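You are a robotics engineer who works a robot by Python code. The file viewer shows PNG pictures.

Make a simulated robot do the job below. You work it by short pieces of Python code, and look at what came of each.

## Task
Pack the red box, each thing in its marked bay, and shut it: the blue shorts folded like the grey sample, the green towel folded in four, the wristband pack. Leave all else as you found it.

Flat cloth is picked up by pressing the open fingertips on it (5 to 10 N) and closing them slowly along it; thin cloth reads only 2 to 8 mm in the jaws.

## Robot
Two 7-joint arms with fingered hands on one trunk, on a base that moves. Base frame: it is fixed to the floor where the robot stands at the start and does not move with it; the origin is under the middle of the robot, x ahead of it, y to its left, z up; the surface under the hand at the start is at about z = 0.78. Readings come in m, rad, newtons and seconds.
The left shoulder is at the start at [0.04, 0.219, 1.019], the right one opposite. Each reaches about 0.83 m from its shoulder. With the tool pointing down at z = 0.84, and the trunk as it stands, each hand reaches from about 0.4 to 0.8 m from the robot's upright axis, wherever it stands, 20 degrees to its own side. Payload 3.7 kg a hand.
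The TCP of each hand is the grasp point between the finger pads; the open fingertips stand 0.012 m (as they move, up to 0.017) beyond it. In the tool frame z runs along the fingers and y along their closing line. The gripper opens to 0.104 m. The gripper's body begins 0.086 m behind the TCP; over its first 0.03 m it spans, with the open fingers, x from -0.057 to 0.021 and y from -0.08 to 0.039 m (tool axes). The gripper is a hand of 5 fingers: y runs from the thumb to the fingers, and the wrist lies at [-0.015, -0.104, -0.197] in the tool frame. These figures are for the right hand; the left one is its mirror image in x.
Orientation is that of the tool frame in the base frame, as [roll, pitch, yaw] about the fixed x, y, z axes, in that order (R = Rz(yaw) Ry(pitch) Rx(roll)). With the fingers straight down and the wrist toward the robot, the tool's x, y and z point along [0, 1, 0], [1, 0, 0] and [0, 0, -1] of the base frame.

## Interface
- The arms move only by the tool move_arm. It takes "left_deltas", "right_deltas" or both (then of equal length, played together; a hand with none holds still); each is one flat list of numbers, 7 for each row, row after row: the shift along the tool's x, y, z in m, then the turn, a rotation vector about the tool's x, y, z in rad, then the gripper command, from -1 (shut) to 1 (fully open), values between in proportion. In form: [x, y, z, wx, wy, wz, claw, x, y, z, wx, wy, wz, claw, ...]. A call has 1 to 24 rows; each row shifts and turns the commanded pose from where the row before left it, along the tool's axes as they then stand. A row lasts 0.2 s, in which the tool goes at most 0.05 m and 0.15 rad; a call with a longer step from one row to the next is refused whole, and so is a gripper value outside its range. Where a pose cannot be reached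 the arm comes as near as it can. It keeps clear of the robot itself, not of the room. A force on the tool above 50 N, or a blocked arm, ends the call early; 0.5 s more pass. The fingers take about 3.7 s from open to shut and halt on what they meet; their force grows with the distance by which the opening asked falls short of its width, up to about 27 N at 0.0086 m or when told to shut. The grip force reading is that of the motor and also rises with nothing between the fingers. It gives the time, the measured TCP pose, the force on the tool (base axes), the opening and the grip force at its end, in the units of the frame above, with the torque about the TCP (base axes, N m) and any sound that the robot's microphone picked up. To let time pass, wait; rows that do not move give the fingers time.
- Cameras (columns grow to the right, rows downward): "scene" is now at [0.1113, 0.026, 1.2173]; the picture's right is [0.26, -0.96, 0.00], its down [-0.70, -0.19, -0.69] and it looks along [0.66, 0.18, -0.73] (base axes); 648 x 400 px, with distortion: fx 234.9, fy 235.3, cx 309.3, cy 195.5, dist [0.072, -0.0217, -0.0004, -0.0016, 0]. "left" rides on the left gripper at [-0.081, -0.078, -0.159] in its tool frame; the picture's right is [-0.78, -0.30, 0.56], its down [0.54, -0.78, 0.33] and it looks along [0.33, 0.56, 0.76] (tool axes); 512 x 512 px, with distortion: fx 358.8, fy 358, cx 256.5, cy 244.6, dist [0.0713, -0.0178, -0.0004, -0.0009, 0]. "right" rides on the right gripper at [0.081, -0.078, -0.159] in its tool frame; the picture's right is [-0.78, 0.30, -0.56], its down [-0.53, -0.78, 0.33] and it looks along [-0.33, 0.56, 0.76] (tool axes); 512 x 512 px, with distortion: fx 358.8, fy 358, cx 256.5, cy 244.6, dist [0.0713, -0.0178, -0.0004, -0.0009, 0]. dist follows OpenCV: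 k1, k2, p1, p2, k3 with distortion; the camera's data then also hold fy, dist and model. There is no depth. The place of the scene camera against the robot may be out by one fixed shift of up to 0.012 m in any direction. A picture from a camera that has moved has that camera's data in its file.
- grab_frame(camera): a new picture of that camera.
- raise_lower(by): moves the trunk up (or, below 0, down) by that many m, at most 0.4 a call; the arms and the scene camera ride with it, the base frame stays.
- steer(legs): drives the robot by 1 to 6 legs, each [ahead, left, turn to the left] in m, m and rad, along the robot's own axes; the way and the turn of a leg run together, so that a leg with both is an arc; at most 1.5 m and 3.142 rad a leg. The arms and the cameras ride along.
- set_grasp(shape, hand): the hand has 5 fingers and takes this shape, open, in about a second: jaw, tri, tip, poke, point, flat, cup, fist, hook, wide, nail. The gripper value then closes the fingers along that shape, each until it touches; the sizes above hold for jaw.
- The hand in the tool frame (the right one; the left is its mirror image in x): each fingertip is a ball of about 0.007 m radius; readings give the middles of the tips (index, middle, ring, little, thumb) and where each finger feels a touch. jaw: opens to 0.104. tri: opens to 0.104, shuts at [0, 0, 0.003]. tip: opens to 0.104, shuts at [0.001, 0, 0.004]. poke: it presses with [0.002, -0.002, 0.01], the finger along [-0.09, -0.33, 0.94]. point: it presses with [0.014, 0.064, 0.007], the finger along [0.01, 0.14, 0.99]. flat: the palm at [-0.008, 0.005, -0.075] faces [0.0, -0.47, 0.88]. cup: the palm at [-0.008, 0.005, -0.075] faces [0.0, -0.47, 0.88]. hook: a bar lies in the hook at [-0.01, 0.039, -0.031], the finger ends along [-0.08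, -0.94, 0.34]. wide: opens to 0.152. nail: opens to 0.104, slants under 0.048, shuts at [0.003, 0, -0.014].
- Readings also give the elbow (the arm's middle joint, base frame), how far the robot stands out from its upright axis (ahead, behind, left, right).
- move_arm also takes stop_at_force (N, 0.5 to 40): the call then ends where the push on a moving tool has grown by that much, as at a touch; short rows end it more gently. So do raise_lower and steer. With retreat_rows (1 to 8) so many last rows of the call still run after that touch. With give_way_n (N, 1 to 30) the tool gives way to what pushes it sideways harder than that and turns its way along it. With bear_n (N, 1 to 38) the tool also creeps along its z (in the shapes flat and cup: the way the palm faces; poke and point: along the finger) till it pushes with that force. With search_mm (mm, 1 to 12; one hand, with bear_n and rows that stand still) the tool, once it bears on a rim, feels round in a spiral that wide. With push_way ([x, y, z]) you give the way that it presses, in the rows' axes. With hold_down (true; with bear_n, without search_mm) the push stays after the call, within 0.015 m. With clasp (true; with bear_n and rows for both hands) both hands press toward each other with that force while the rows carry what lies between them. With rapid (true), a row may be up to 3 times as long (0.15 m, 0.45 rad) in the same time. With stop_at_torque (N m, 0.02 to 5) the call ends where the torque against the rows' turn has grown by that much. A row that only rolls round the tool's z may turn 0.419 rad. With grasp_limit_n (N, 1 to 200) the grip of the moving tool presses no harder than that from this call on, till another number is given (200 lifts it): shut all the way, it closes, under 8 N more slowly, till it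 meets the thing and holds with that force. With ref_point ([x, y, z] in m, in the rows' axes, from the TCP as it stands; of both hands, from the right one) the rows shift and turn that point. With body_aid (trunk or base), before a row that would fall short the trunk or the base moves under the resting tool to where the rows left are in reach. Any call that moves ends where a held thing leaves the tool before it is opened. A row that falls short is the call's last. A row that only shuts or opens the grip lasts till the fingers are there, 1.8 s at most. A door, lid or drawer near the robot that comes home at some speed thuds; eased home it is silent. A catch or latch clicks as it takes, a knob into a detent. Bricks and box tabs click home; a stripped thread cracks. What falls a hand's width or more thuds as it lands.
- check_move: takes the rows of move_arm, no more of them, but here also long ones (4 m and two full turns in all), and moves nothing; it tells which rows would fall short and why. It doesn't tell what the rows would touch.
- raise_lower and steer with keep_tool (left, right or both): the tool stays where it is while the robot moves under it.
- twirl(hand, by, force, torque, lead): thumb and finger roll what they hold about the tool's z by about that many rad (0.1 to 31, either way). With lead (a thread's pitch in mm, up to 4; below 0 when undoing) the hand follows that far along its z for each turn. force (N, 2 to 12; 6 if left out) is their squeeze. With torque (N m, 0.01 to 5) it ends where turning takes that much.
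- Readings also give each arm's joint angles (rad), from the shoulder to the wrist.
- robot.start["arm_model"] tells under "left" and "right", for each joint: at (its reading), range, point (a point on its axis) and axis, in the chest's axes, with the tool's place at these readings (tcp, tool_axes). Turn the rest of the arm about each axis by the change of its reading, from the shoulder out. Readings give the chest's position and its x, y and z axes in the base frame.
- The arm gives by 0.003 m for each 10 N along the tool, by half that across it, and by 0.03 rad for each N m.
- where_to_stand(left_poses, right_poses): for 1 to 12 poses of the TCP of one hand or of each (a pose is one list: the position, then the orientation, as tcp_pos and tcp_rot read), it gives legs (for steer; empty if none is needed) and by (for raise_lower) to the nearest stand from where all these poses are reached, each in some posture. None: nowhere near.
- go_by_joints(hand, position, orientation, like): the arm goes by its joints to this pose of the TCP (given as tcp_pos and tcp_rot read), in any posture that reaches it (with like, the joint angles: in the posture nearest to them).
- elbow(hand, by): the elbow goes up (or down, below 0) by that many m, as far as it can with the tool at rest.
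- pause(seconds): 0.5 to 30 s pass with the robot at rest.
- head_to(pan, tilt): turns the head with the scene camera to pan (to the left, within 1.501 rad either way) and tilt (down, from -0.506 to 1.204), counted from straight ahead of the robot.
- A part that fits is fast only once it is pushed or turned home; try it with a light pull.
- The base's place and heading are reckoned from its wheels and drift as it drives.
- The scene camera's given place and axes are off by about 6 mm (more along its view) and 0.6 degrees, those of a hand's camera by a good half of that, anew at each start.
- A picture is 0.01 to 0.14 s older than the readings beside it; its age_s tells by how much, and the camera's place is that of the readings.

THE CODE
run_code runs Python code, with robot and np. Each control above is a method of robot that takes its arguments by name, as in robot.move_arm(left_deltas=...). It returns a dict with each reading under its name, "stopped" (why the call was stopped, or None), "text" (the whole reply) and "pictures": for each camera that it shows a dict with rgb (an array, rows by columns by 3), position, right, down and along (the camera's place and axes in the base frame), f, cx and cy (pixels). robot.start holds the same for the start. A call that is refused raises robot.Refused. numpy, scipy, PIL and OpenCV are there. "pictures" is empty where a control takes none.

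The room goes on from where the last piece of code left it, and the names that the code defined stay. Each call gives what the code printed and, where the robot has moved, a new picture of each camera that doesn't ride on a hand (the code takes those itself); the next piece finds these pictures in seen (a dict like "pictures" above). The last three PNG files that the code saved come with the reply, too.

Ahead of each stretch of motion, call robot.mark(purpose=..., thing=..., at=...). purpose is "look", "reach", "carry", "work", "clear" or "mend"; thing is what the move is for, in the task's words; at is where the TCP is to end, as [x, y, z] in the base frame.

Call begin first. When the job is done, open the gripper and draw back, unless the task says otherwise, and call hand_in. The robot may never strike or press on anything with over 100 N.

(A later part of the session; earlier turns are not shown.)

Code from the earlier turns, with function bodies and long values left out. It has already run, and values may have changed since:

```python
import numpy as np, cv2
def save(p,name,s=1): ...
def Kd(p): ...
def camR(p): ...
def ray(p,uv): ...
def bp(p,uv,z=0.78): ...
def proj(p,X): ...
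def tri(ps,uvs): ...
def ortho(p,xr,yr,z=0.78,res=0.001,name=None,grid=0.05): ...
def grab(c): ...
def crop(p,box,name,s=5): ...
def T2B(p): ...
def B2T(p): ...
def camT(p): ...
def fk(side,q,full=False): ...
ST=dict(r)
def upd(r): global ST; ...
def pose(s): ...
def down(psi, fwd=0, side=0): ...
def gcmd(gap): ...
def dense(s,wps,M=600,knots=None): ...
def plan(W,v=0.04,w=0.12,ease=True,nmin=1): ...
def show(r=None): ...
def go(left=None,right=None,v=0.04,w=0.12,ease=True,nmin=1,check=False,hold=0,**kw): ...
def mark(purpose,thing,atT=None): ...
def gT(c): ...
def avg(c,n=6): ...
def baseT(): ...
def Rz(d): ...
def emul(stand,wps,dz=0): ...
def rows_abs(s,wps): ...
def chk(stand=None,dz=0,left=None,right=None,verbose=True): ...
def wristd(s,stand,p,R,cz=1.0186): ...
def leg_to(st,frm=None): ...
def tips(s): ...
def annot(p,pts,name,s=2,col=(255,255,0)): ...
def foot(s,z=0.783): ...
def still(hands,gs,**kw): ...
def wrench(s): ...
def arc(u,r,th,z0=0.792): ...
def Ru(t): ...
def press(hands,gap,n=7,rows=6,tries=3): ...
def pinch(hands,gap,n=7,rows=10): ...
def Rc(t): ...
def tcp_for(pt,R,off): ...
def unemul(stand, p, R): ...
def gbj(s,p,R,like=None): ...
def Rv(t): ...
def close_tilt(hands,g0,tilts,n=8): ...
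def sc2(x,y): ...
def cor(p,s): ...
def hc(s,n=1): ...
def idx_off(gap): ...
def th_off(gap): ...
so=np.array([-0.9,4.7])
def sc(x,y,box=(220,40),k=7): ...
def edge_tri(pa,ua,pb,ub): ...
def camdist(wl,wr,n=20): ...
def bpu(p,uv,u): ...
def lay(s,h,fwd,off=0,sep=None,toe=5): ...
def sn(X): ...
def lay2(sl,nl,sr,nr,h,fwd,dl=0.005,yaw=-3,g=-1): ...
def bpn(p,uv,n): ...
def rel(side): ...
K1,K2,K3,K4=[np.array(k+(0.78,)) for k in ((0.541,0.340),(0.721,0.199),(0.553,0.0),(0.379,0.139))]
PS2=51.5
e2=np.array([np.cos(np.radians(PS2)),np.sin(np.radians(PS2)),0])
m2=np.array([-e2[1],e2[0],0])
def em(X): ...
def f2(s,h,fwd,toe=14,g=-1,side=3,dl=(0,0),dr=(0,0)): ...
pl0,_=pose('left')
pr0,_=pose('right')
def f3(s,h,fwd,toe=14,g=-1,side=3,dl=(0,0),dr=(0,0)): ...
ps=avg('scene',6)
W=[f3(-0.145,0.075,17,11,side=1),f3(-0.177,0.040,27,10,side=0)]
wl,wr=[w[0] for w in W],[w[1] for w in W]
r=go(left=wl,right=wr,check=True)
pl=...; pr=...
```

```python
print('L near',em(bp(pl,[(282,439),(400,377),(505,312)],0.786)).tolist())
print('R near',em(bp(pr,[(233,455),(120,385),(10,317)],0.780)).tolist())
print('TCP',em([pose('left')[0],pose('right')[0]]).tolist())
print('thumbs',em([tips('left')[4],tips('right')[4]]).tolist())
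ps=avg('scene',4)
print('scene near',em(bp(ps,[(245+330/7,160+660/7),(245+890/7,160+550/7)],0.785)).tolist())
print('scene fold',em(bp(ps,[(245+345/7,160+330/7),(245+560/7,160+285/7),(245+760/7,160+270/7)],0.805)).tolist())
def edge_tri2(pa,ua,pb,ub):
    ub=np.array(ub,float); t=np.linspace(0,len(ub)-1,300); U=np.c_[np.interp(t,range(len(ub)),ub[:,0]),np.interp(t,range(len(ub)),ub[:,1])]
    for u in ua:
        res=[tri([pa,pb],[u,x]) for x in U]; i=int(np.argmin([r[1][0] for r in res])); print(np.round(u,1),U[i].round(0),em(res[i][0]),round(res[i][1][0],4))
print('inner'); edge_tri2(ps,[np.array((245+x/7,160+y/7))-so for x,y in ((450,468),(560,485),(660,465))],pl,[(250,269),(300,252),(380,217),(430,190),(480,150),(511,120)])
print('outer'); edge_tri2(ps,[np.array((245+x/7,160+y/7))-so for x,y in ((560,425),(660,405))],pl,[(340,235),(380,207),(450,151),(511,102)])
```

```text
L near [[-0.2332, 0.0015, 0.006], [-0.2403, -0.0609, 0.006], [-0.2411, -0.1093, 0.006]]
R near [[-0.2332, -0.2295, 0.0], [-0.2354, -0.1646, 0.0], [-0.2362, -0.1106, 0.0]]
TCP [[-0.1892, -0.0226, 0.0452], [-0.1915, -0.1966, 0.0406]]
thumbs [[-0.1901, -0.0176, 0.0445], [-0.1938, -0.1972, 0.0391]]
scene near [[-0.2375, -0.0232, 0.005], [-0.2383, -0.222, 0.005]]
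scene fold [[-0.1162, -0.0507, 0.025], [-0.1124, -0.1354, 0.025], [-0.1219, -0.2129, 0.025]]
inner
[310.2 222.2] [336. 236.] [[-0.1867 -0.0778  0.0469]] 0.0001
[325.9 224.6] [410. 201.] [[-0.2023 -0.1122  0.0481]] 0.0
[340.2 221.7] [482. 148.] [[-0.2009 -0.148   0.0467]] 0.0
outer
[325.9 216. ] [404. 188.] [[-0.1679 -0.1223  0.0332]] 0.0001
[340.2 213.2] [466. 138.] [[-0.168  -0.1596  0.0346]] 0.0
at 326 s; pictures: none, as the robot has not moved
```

```python
W=[f3(-0.193,0.028,29,10,side=0,dl=(-0.002,-0.001),dr=(0.003,0.002))]
a,b=W[0]
def rel2(w,sg):
    p,R=np.array(w[0]),w[1]; y=R[:,1]; psi=PS2-10*sg
    return [(p+y*0.010,R,gcmd(0.016)),
            (p+y*0.014-e2*0.02+[0,0,0.002],down(psi,26),gcmd(0.022)),
            (p+y*0.014-e2*0.048+[0,0,0.010],down(psi,20),gcmd(0.026)),
            (p-e2*0.025+[0,0,0.07]+m2*sg*0.004,down(psi,10),gcmd(0.035)),
            (p+e2*0.02+[0,0,0.12]+m2*sg*0.008,down(psi,0),gcmd(0.045))]
wl,wr=rel2(a,1),rel2(b,-1)
print(camdist([a]+wl,[b]+wr).min(1))
t=chk(left=[(x[0],x[1]) for x in [a]+wl],right=[(x[0],x[1]) for x in [b]+wr])
if 'every row is in reach' in t:
    mark('work','green towel',b[0])
    go(left=[a],right=[b],v=0.008,w=0.05); show()
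    pr=hc('right',2); pl=hc('left',2)
    save(pr,'r.png',2); save(pl,'l.png',2); crop(avg('scene',3),(245,160,395,300),'s.png',7)
```

```text
[0.054 0.169]
None every row is in reach
left T [0.4306 0.1642 0.8147] psi 41.7 z [ 0.36  0.32 -0.88] F [ 2.2 -1.4  0.3] gap 0.0017 gf 27.2 q [ 1.24  0.39 -1.94  2.3  -0.04 -1.94  1.92] el [0.19 0.33 0.99]
right T [0.5666 0.0566 0.8076] psi 61.6 z [ 0.24  0.43 -0.87] F [-2.4  2.3  0.9] gap 0.0042 gf 27.2 q [ 0.81  1.02 -1.4   2.3  -0.17 -0.91  1.36] el [ 0.58 -0.39  0.97]
base T [ 0.144 -0.127] h 38.8 chest z 1.0948 t 327.0 stopped None
at 327 s; pictures: scene, r.png, l.png, s.png
```

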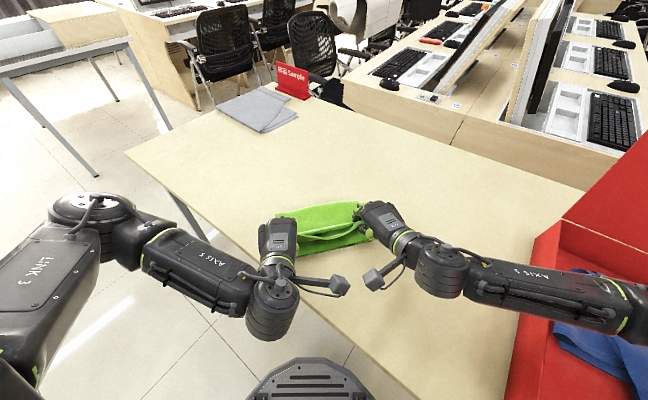

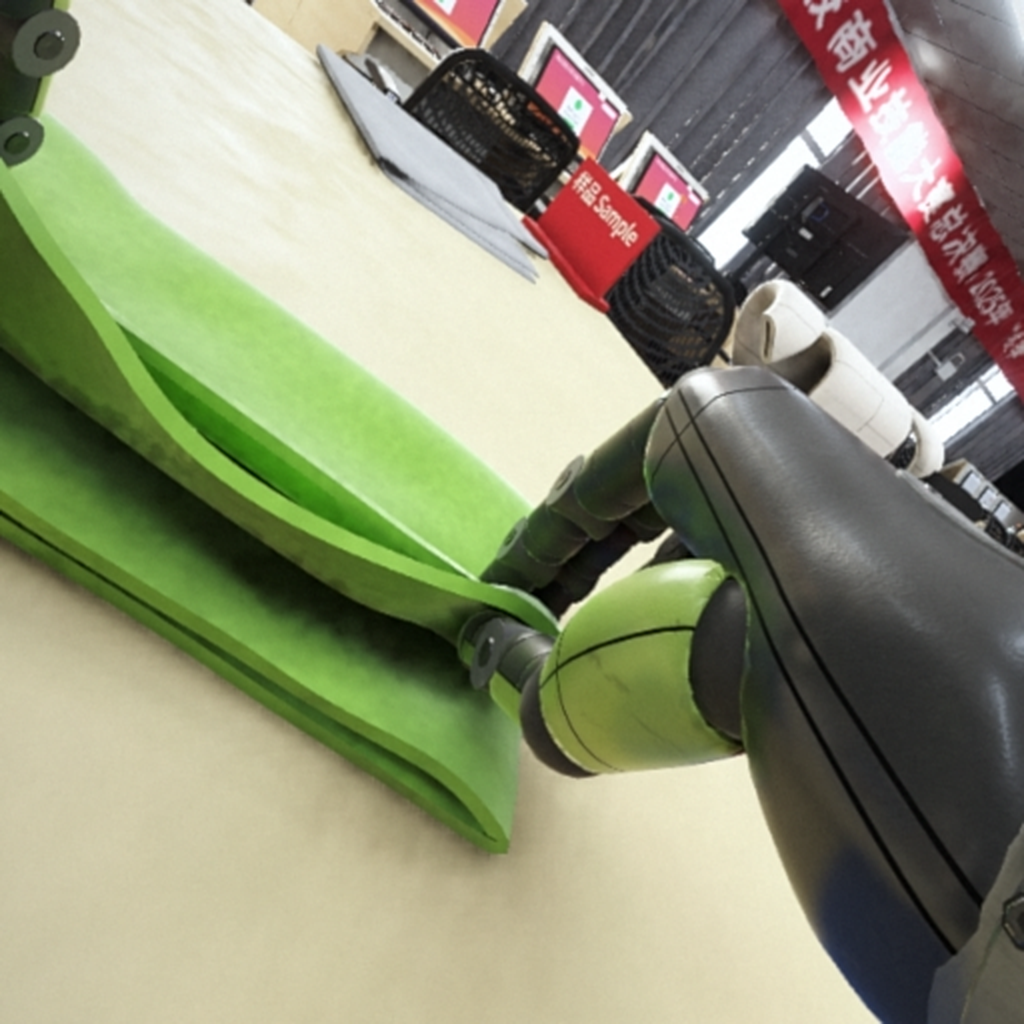

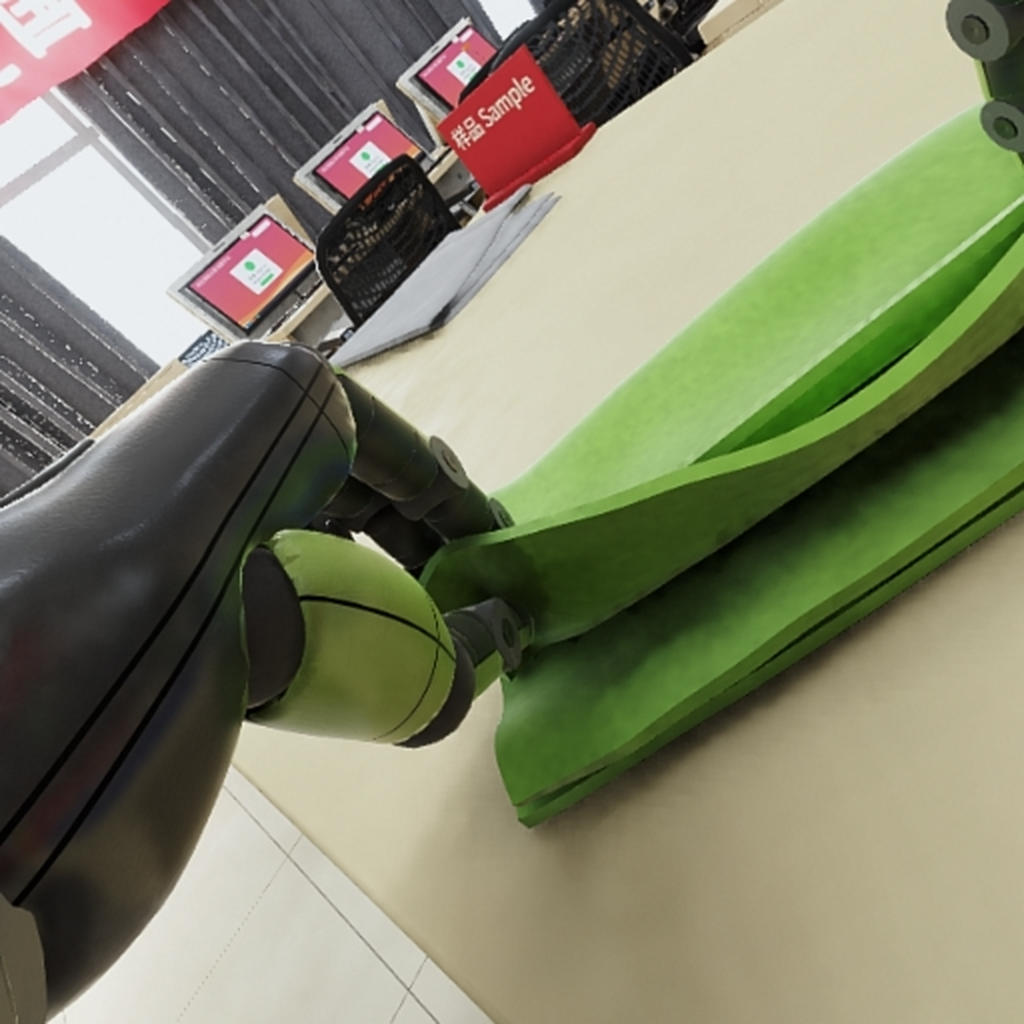

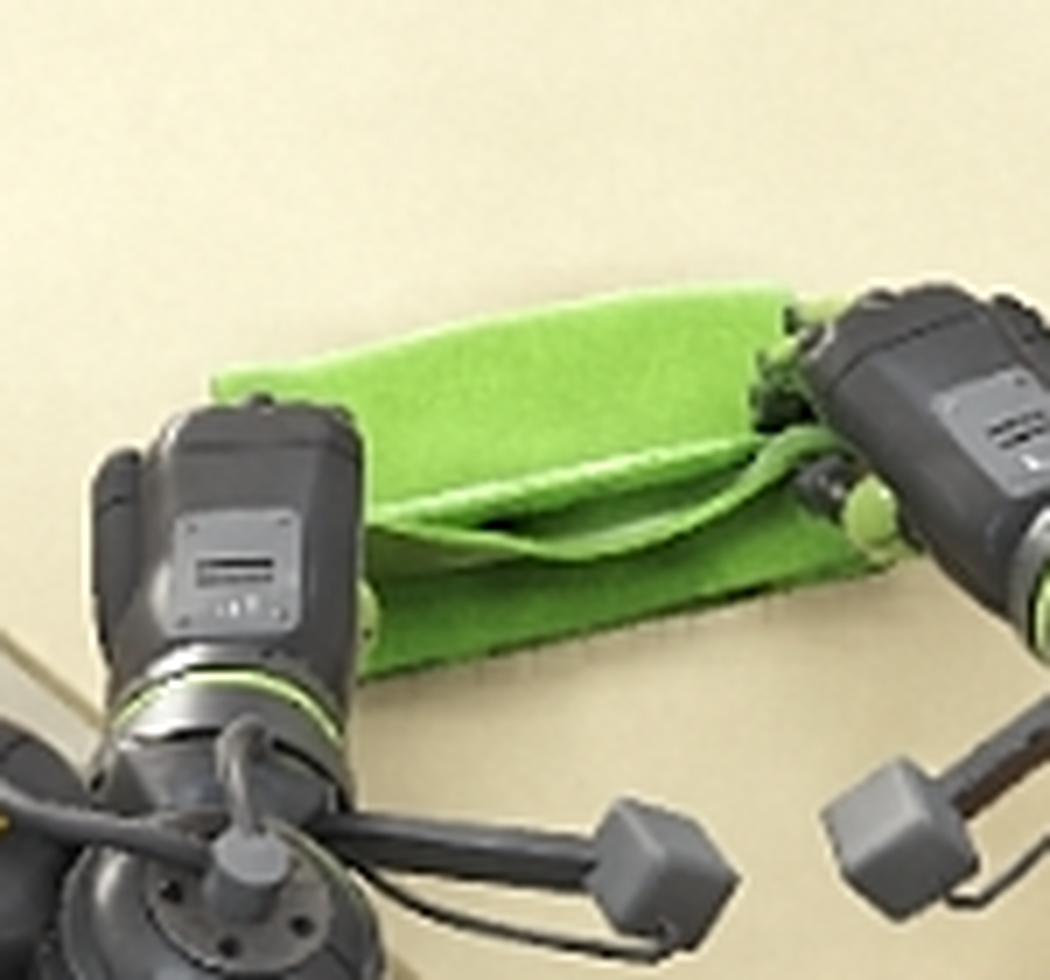

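```python
mark('clear','green towel',wr[-1][0])
r=go(left=wl[:1],right=wr[:1],nmin=4,ease=False)
r=go(left=wl[1:],right=wr[1:],v=0.022,w=0.1)
show()
pr=hc('right',2); pl=hc('left',2)
save(pr,'r.png',2); save(pl,'l.png',2); ps=avg('scene',4); crop(ps,(245,160,395,300),'s.png',7)
```

```text
left T [0.4364 0.184  0.9342] psi 41.4 z [-0.  0. -1.] F [-0.4 -0.  -0.4] gap 0.0441 gf 0.0 q [ 1.65  0.53 -1.51  2.2   1.04 -1.7   1.66] el [0.17 0.36 1.12]
right T [0.5853 0.0667 0.9281] psi 61.6 z [ 0.    0.01 -1.  ] F [-0.2  0.1 -0.2] gap 0.0439 gf 0.1 q [ 1.42  0.86 -1.28  2.13  1.09 -1.34  0.87] el [ 0.63 -0.31  1.07]
base T [ 0.144 -0.127] h 38.8 chest z 1.0939 t 332.4 stopped None
at 332 s; pictures: scene, r.png, l.png, s.png
```

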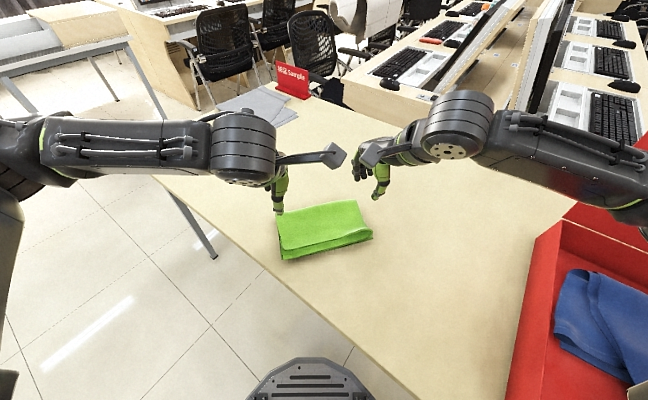

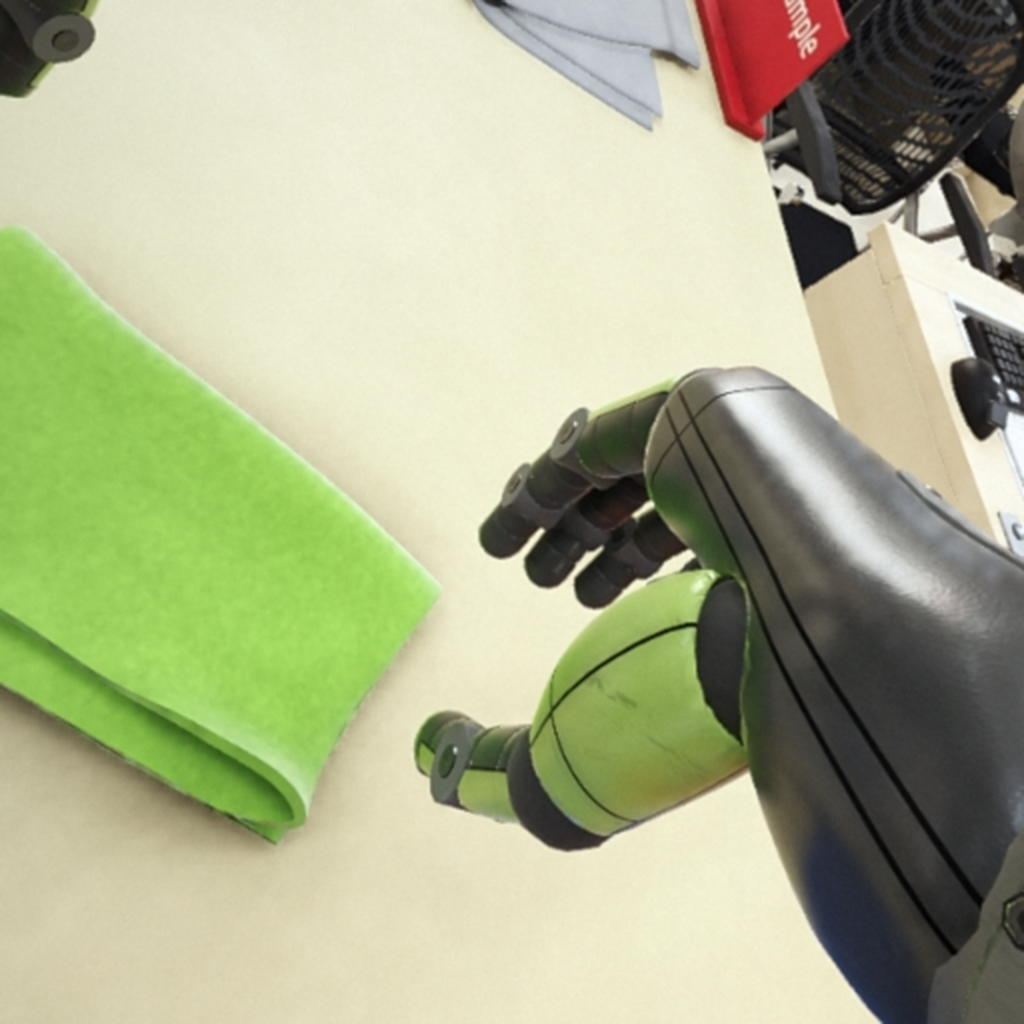

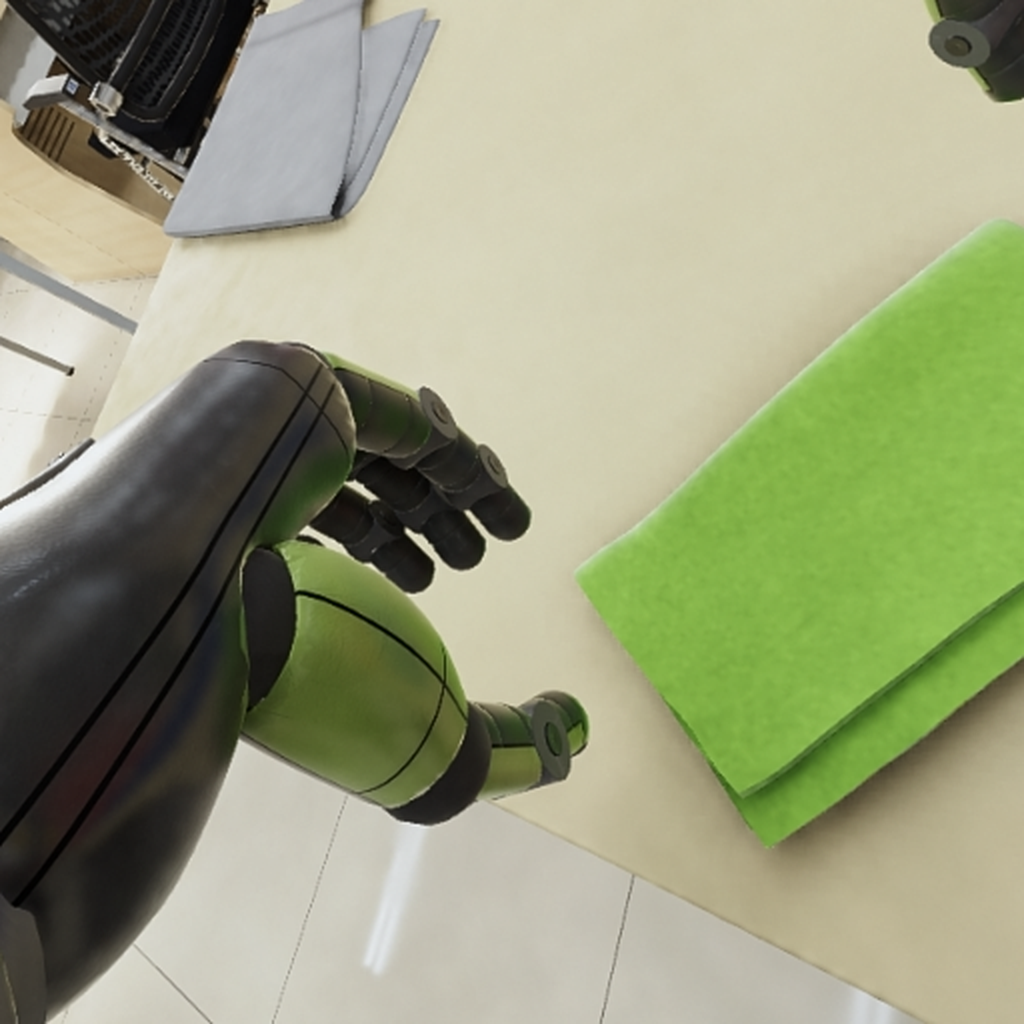

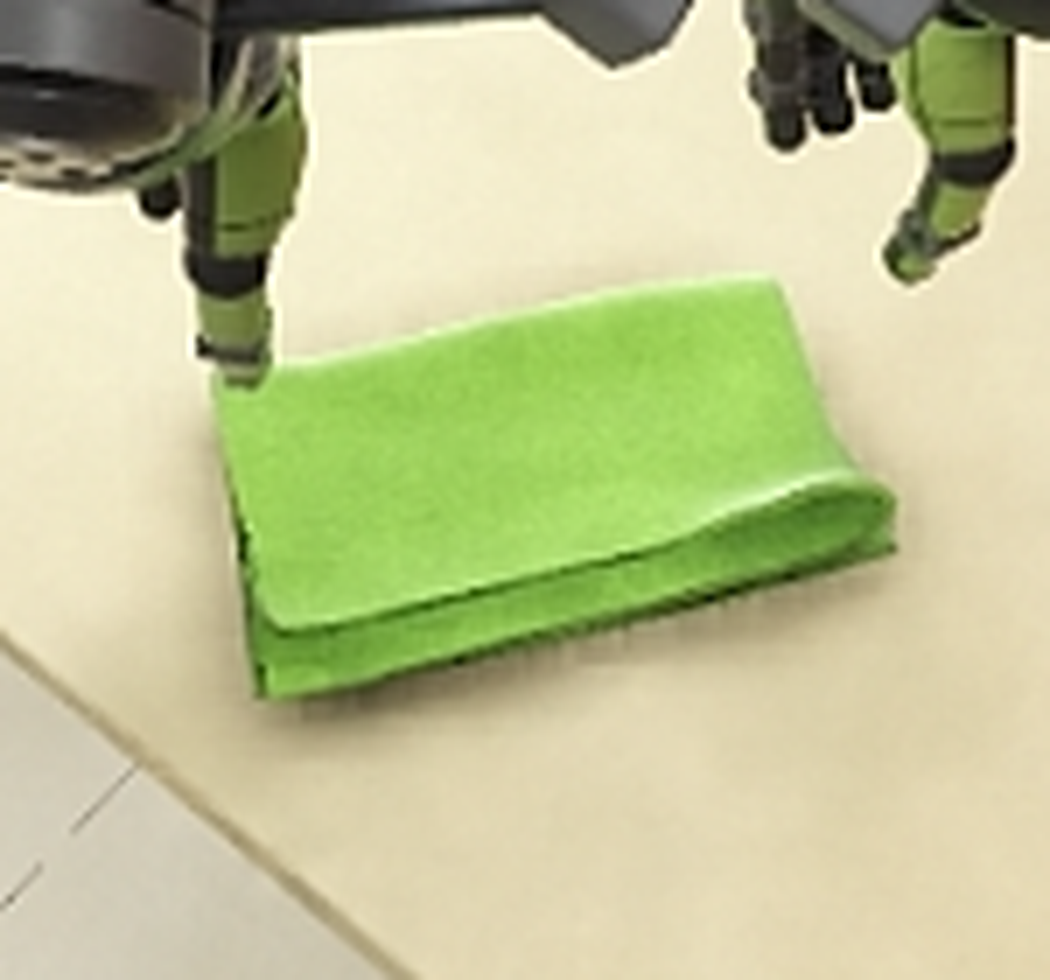

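```python
print('L: top ply corner',em(bp(pl,[(371,398),(450,340),(505,297)],0.806)).tolist(),'inner top',em(bp(pl,[(383,423),(450,377),(505,335)],0.801)).tolist(),'spine',em(bp(pl,[(288,287),(400,196),(500,109)],0.803)).tolist())
print('R: bottom corner',em(bp(pr,[(138,421)],0.786)).tolist(),'top loop',em(bp(pr,[(152,410)],0.80)).tolist(),'top edge',em(bp(pr,[(60,345),(5,308)],0.80)).tolist(),'inner',em(bp(pr,[(60,380),(5,346)],0.795)).tolist(),'spine',em(bp(pr,[(221,296),(120,205),(12,113)],0.798)).tolist())
print('S:',em(bp(ps,[(245+255/7,160+697/7),(245+897/7,160+552/7)],0.783)).tolist(),em(bp(ps,[(245+213/7,160+375/7),(245+500/7,160+315/7),(245+778/7,160+277/7)],0.80)).tolist())
print(bp(ps,[(535,238),(561,219),(507,399)],0.856).round(3), bp(ps,[(535,238)],0.78).round(3))
```

```text
L: top ply corner [[-0.2304, -0.0042, 0.026], [-0.2296, -0.0729, 0.026], [-0.2274, -0.1167, 0.026]] inner top [[-0.2463, 0.0001, 0.021], [-0.2463, -0.0563, 0.021], [-0.2441, -0.0999, 0.021]] spine [[-0.115, 0.0035, 0.023], [-0.1195, -0.1227, 0.023], [-0.1185, -0.2164, 0.023]]
R: bottom corner [[-0.2342, -0.2264, 0.006]] top loop [[-0.2256, -0.2268, 0.02]] top edge [[-0.2251, -0.1463, 0.02], [-0.2252, -0.1048, 0.02]] inner [[-0.2412, -0.1621, 0.015], [-0.242, -0.1215, 0.015]] spine [[-0.1161, -0.2251, 0.018], [-0.1115, -0.1045, 0.018], [-0.1102, -0.0017, 0.018]]
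S: [[-0.244, 0.0031, 0.003], [-0.2385, -0.2244, 0.003]] [[-0.1228, 0.0004, 0.02], [-0.1182, -0.11, 0.02], [-0.1232, -0.2201, 0.02]]
[[ 0.73  -0.247  0.856]
 [ 0.819 -0.281  0.856]
 [ 0.414 -0.255  0.856]] [[ 0.817 -0.281  0.78 ]]
at 332 s; pictures: none, as the robot has not moved
```

```python
def E(e,m,h): return K1+e2*e+m2*m+[0,0,h]
def rb(a,l,z): 
    b=baseT(); return Rz(b[2])@np.array([a,l,0])+[b[0],b[1],z]
hb=baseT()[2]
g50=gcmd(0.050)
wl=[(rb(0.42,0.17,0.97),down(hb,3),gcmd(0.045)),(rb(0.42,0.28,1.0),down(hb-5,10),gcmd(0.045))]
wr=[(E(-0.15,-0.16,0.12),down(PS2+5,-6),g50),(E(-0.128,-0.112,0.05),down(PS2,-15),g50)]
print(camdist(wl,wr).min(1))
r=go(left=wl,right=wr,check=True)
if 'every row is in reach' in r['text']:
    mark('reach','green towel',wr[-1][0])
    go(left=wl,right=wr,v=0.035,w=0.1); show()
    print(em(tips('right')).tolist())
    pr=hc('right',2); annot(pr,foot('right',0.787),'r.png',2)
```

```text
[0.058 0.19 ]
7 rows; every row is in reach
left fingertips at the last pose, as now bent (base frame): [[0.235, 0.428, 1.001], [0.223, 0.44, 1.001], [0.211, 0.451, 1.005], [0.2, 0.462, 1.018], [0.19, 0.39, 0.992]]
right fingertips at the last pose, as now bent (base frame): [[0.504, 0.314, 0.818], [0.52, 0.306, 0.818], [0.535, 0.301, 0.822], [0.552, 0.299, 0.833], [0.485, 0.26, 0.835]]
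left T [0.2957 0.3546 1.0005] psi 33.9 z [ 0.15  0.1  -0.98] F [-0.3 -0.1 -0.4] gap 0.0441 gf 0.1 q [ 1.67  1.42 -1.32  2.37  1.2  -1.27  0.91] el [-0.1   0.35  1.11]
right T [0.5487 0.1697 0.83  ] psi 51.6 z [-0.16 -0.21 -0.96] F [-0.1  0.5 -0.1] gap 0.0491 gf 0.1 q [ 1.36  0.38 -1.43  1.63  1.05 -1.44  1.02] el [ 0.61 -0.16  1.03]
base T [ 0.144 -0.127] h 38.8 chest z 1.0936 t 335.3 stopped None
[[-0.0982, -0.1063, 0.0373], [-0.0987, -0.1227, 0.0379], [-0.0958, -0.1394, 0.0419], [-0.0924, -0.1552, 0.0519], [-0.1602, -0.1124, 0.0557]]
at 335 s; pictures: scene, r.png
```

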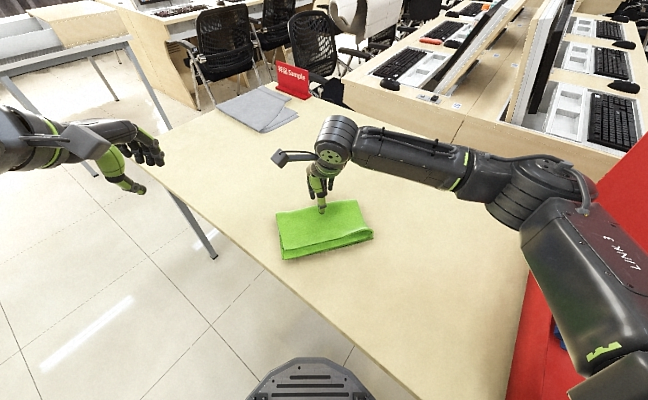

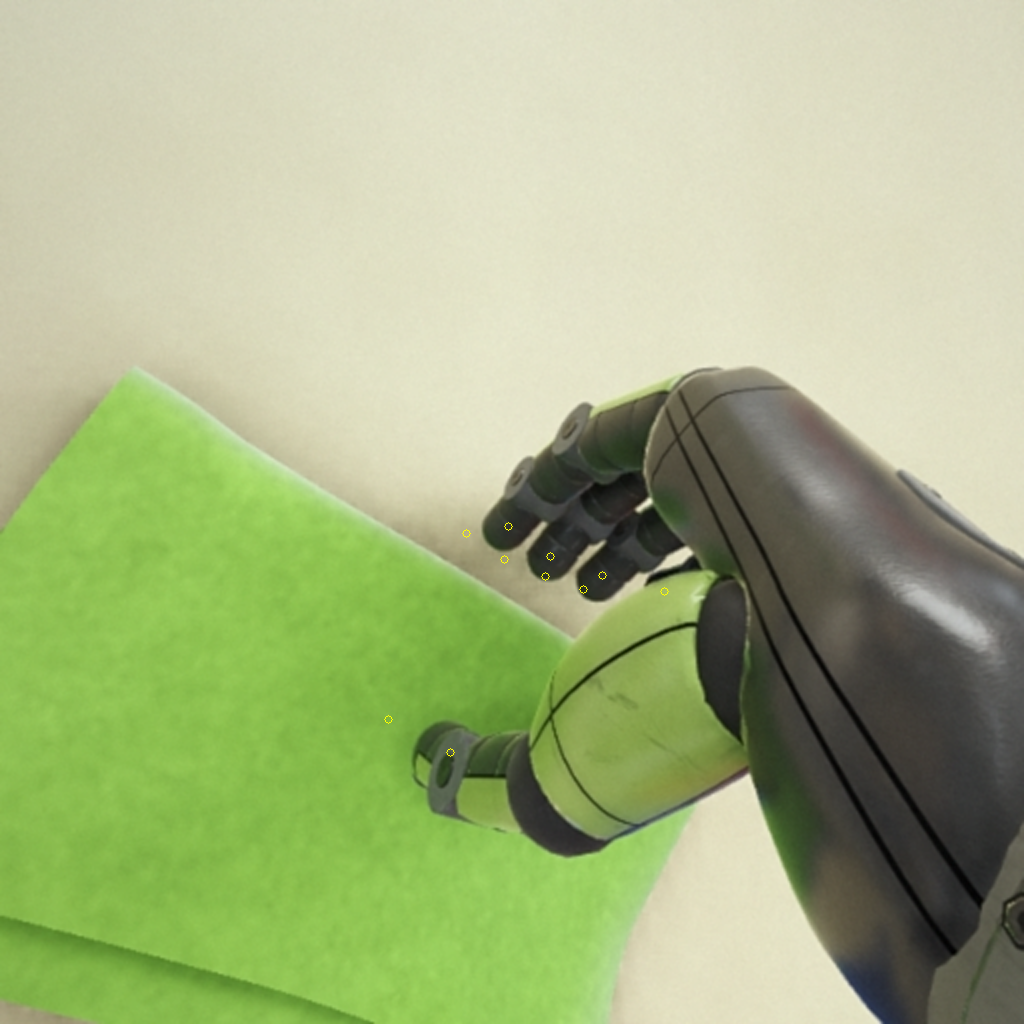

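```python
print(em(bp(pr,[(220,281),(270,310),(140,232),(68,184)],0.793)).tolist())
mark('reach','green towel',E(-0.128,-0.112,0.02))
go(right=[(E(-0.128,-0.112,0.025),down(PS2,-15),g50)],v=0.012)
r=press(['right'],0.050,6,rows=6); show(); print(wrench('right'))
print([l for l in ST['text'].split('\n') if 'touch' in l]); print(em(tips('right')).tolist())
pr=hc('right',2); save(pr,'r.png',2)
```

```text
[[-0.1125, -0.1014, 0.013], [-0.1114, -0.142, 0.013], [-0.1125, -0.0451, 0.013], [-0.1106, -0.0018, 0.013]]
left T [0.2956 0.3545 1.0002] psi 33.9 z [ 0.15  0.1  -0.98] F [-0.1 -0.1 -0.3] gap 0.0441 gf 0.2 q [ 1.67  1.42 -1.33  2.37  1.2  -1.27  0.91] el [-0.1   0.35  1.11]
right T [0.5486 0.1693 0.7983] psi 51.6 z [-0.16 -0.19 -0.97] F [0.9 0.1 6.1] gap 0.0489 gf 0.0 q [ 1.3   0.39 -1.45  1.62  0.98 -1.38  1.03] el [ 0.6  -0.17  1.01]
base T [ 0.144 -0.127] h 38.8 chest z 1.0937 t 337.8 stopped None
(array([-0.66, -0.87, -6.08]), array([-0.18 ,  0.072,  0.022]))
['right_touch: [[0.0101, 0.0326, 0.012], -, -, -, -]']
[[-0.0995, -0.1061, 0.007], [-0.0989, -0.1229, 0.0066], [-0.0961, -0.1396, 0.0106], [-0.093, -0.1555, 0.0205], [-0.1607, -0.1126, 0.0234]]
at 338 s; pictures: scene, r.png
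```

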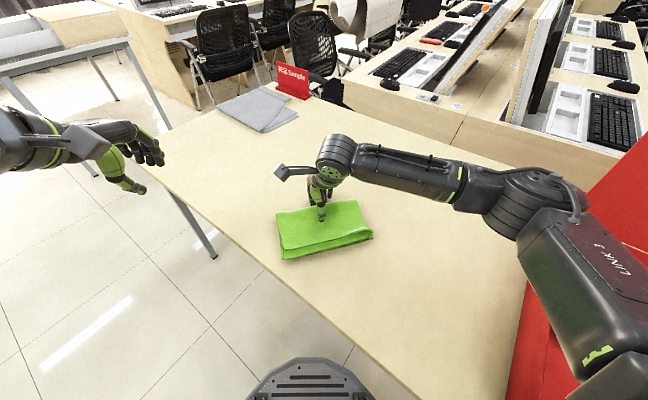

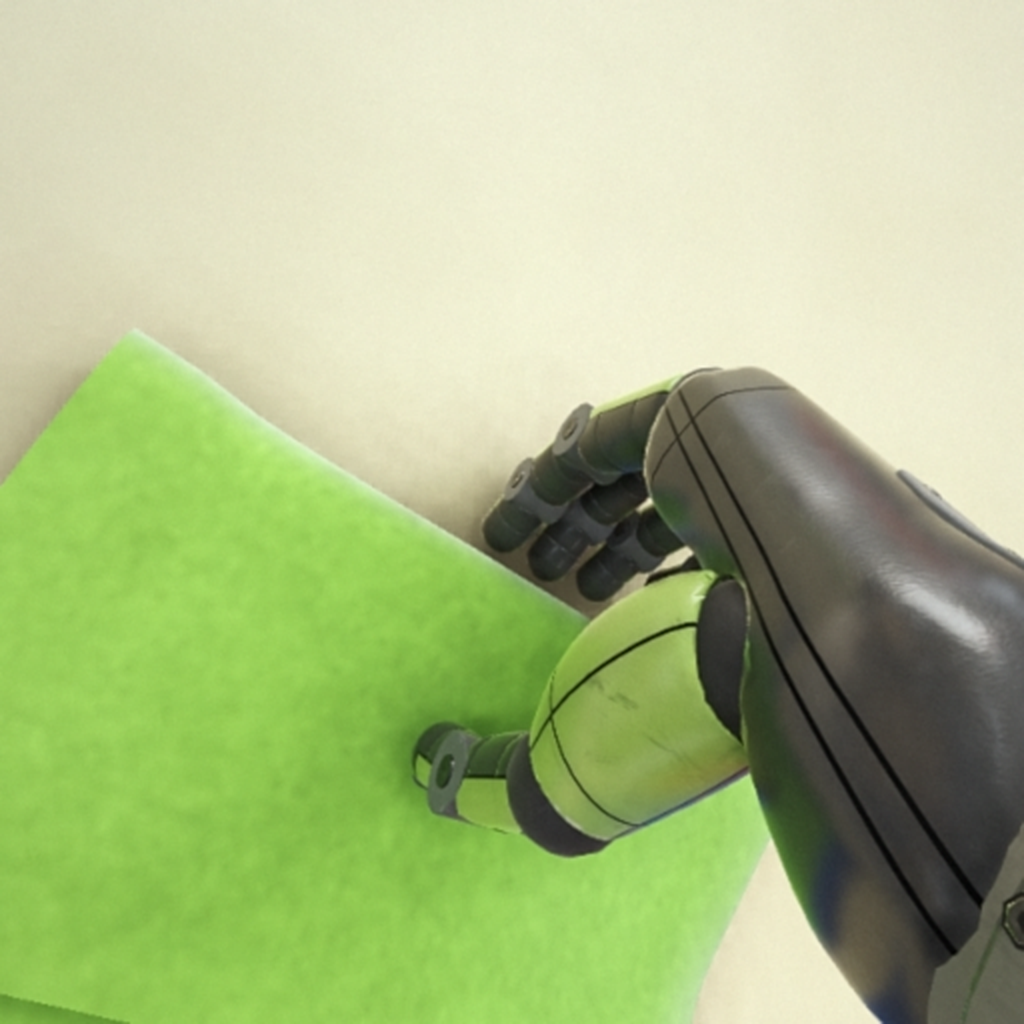

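```python
w=[]
for gap,tl,e_,h_ in ((0.036,16.0,-0.160,0.0215),(0.023,21,-0.158,0.0208),(0.013,25,-0.156,0.0195)):
    R_=down(PS2,-tl); w.append((tcp_for(E(e_,-0.1126,h_),R_,th_off(gap)),R_,gcmd(gap)))
w.append((w[-1][0]-e2*0.001,w[-1][1],-1))
print([em(x[0]).tolist() for x in w])
mark('work','green towel',w[-1][0])
r=go(right=w[:3],nmin=9,ease=False)
r=go(right=w[3:],nmin=3,ease=False,hold=2)
show(); print(wrench('right'))
print([l for l in ST['text'].split('\n') if 'touch' in l]); print(em(tips('right')).tolist())
pr=hc('right',2); save(pr,'r.png',2); ps=avg('scene',4); crop(ps,(245,160,395,300),'s.png',7)
```

```text
[[[-0.1347, -0.1126, 0.0172]], [[-0.1393, -0.1126, 0.0166]], [[-0.1421, -0.1126, 0.0161]], [[-0.1431, -0.1126, 0.0161]]]
left T [0.2956 0.3546 1.0002] psi 33.9 z [ 0.15  0.1  -0.98] F [-0.3 -0.1 -0.3] gap 0.0441 gf 0.1 q [ 1.67  1.42 -1.32  2.37  1.2  -1.27  0.91] el [-0.1   0.35  1.11]
right T [0.5397 0.1578 0.7959] psi 51.8 z [-0.26 -0.33 -0.91] F [0.1 1.7 4.9] gap 0.0092 gf 27.2 q [ 1.3   0.34 -1.43  1.5   1.15 -1.47  0.93] el [ 0.6  -0.15  1.02]
base T [ 0.144 -0.127] h 38.8 chest z 1.0936 t 341.6 stopped None
(array([ 1.02, -0.79, -5.03]), array([ 0.023, -0.023,  0.055]))
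[]
[[-0.1327, -0.1043, 0.0067], [-0.1337, -0.1236, 0.009], [-0.1364, -0.1408, 0.0124], [-0.1299, -0.1538, 0.0227], [-0.1507, -0.1104, 0.0185]]
at 342 s; pictures: scene, r.png, s.png
```

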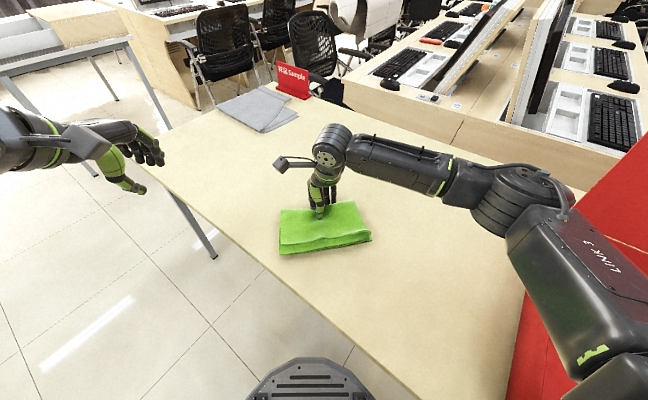

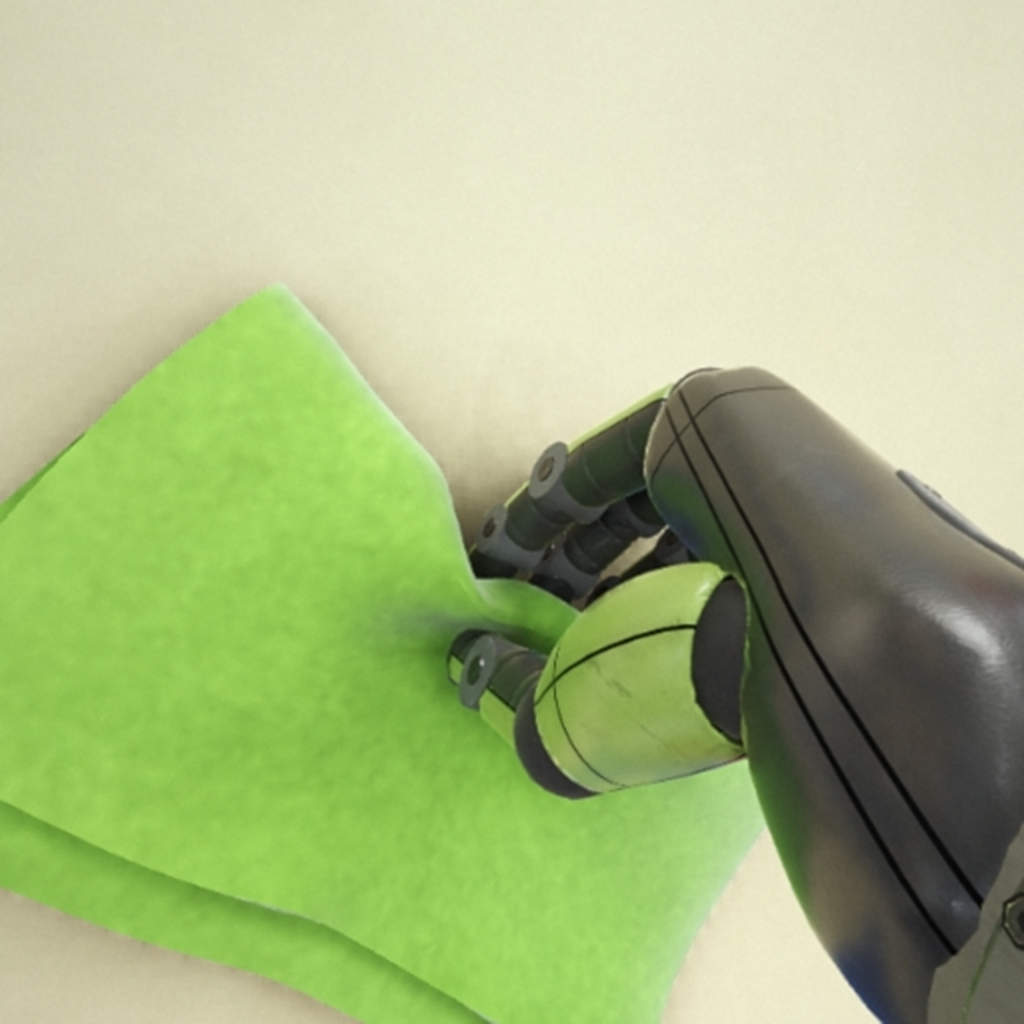

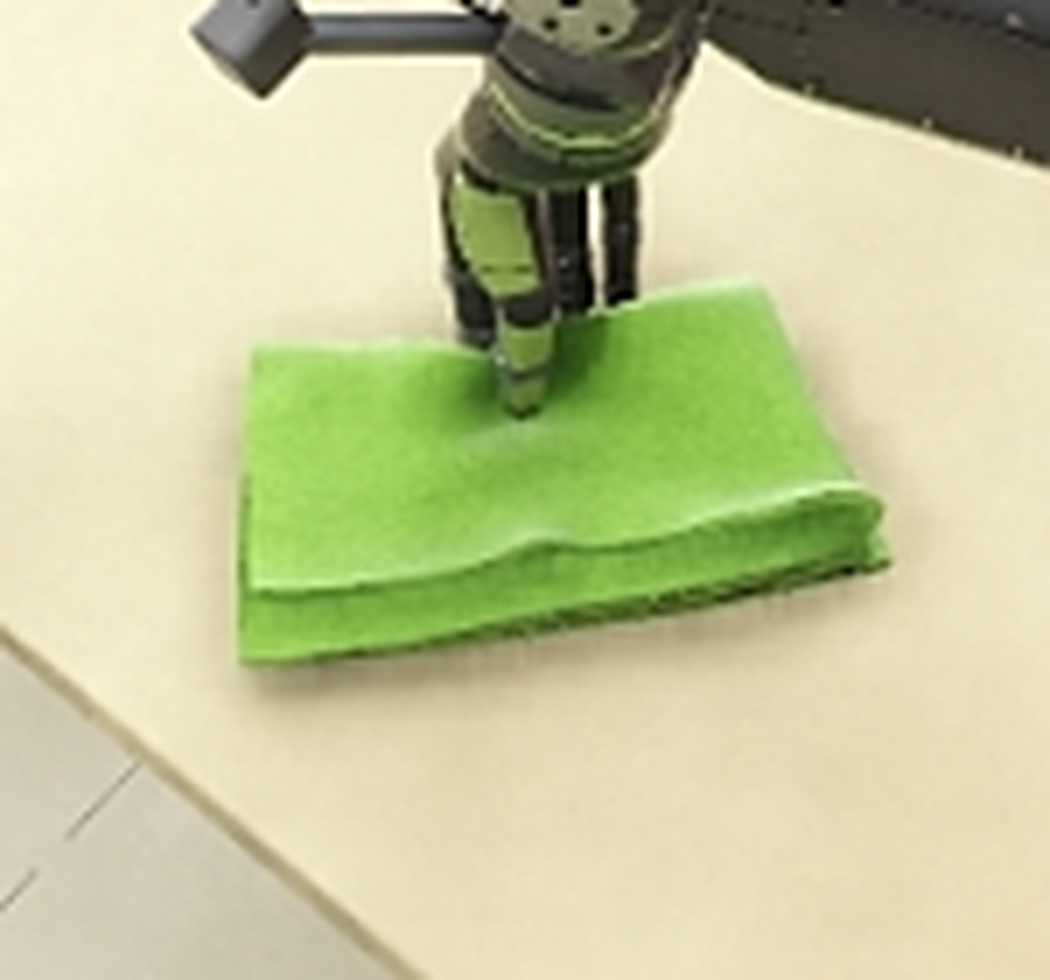

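```python
w=[(E(-0.155,-0.1126,0.06),down(PS2+1,-25),-1),(E(-0.175,-0.125,0.13),down(PS2+6,-24),-1),(E(-0.17,-0.15,0.215),down(PS2+16,-22),-1)]
mark('carry','green towel',w[-1][0])
r=go(right=w,v=0.025,w=0.08)
show()
pr=hc('right',2); save(pr,'r.png',2); ps=avg('scene',4); crop(ps,(245,100,415,270),'s.png',6); pl=hc('left',1); save(pl,'l.png',1.5)
```

```text
left T [0.2957 0.3546 1.0002] psi 33.9 z [ 0.15  0.1  -0.98] F [-0.4 -0.  -0.3] gap 0.0441 gf 0.1 q [ 1.67  1.42 -1.32  2.37  1.2  -1.27  0.91] el [-0.1   0.35  1.11]
right T [0.552  0.1128 0.9919] psi 67.7 z [-0.15 -0.35 -0.93] F [-0.3  0.2 -0.8] gap 0.0019 gf 26.5 q [ 1.59  0.45 -1.2   1.64  1.45 -1.74  0.65] el [ 0.62 -0.18  1.11]
base T [ 0.144 -0.127] h 38.8 chest z 1.0935 t 344.8 stopped None
at 346 s; pictures: scene, r.png, s.png, l.png
```

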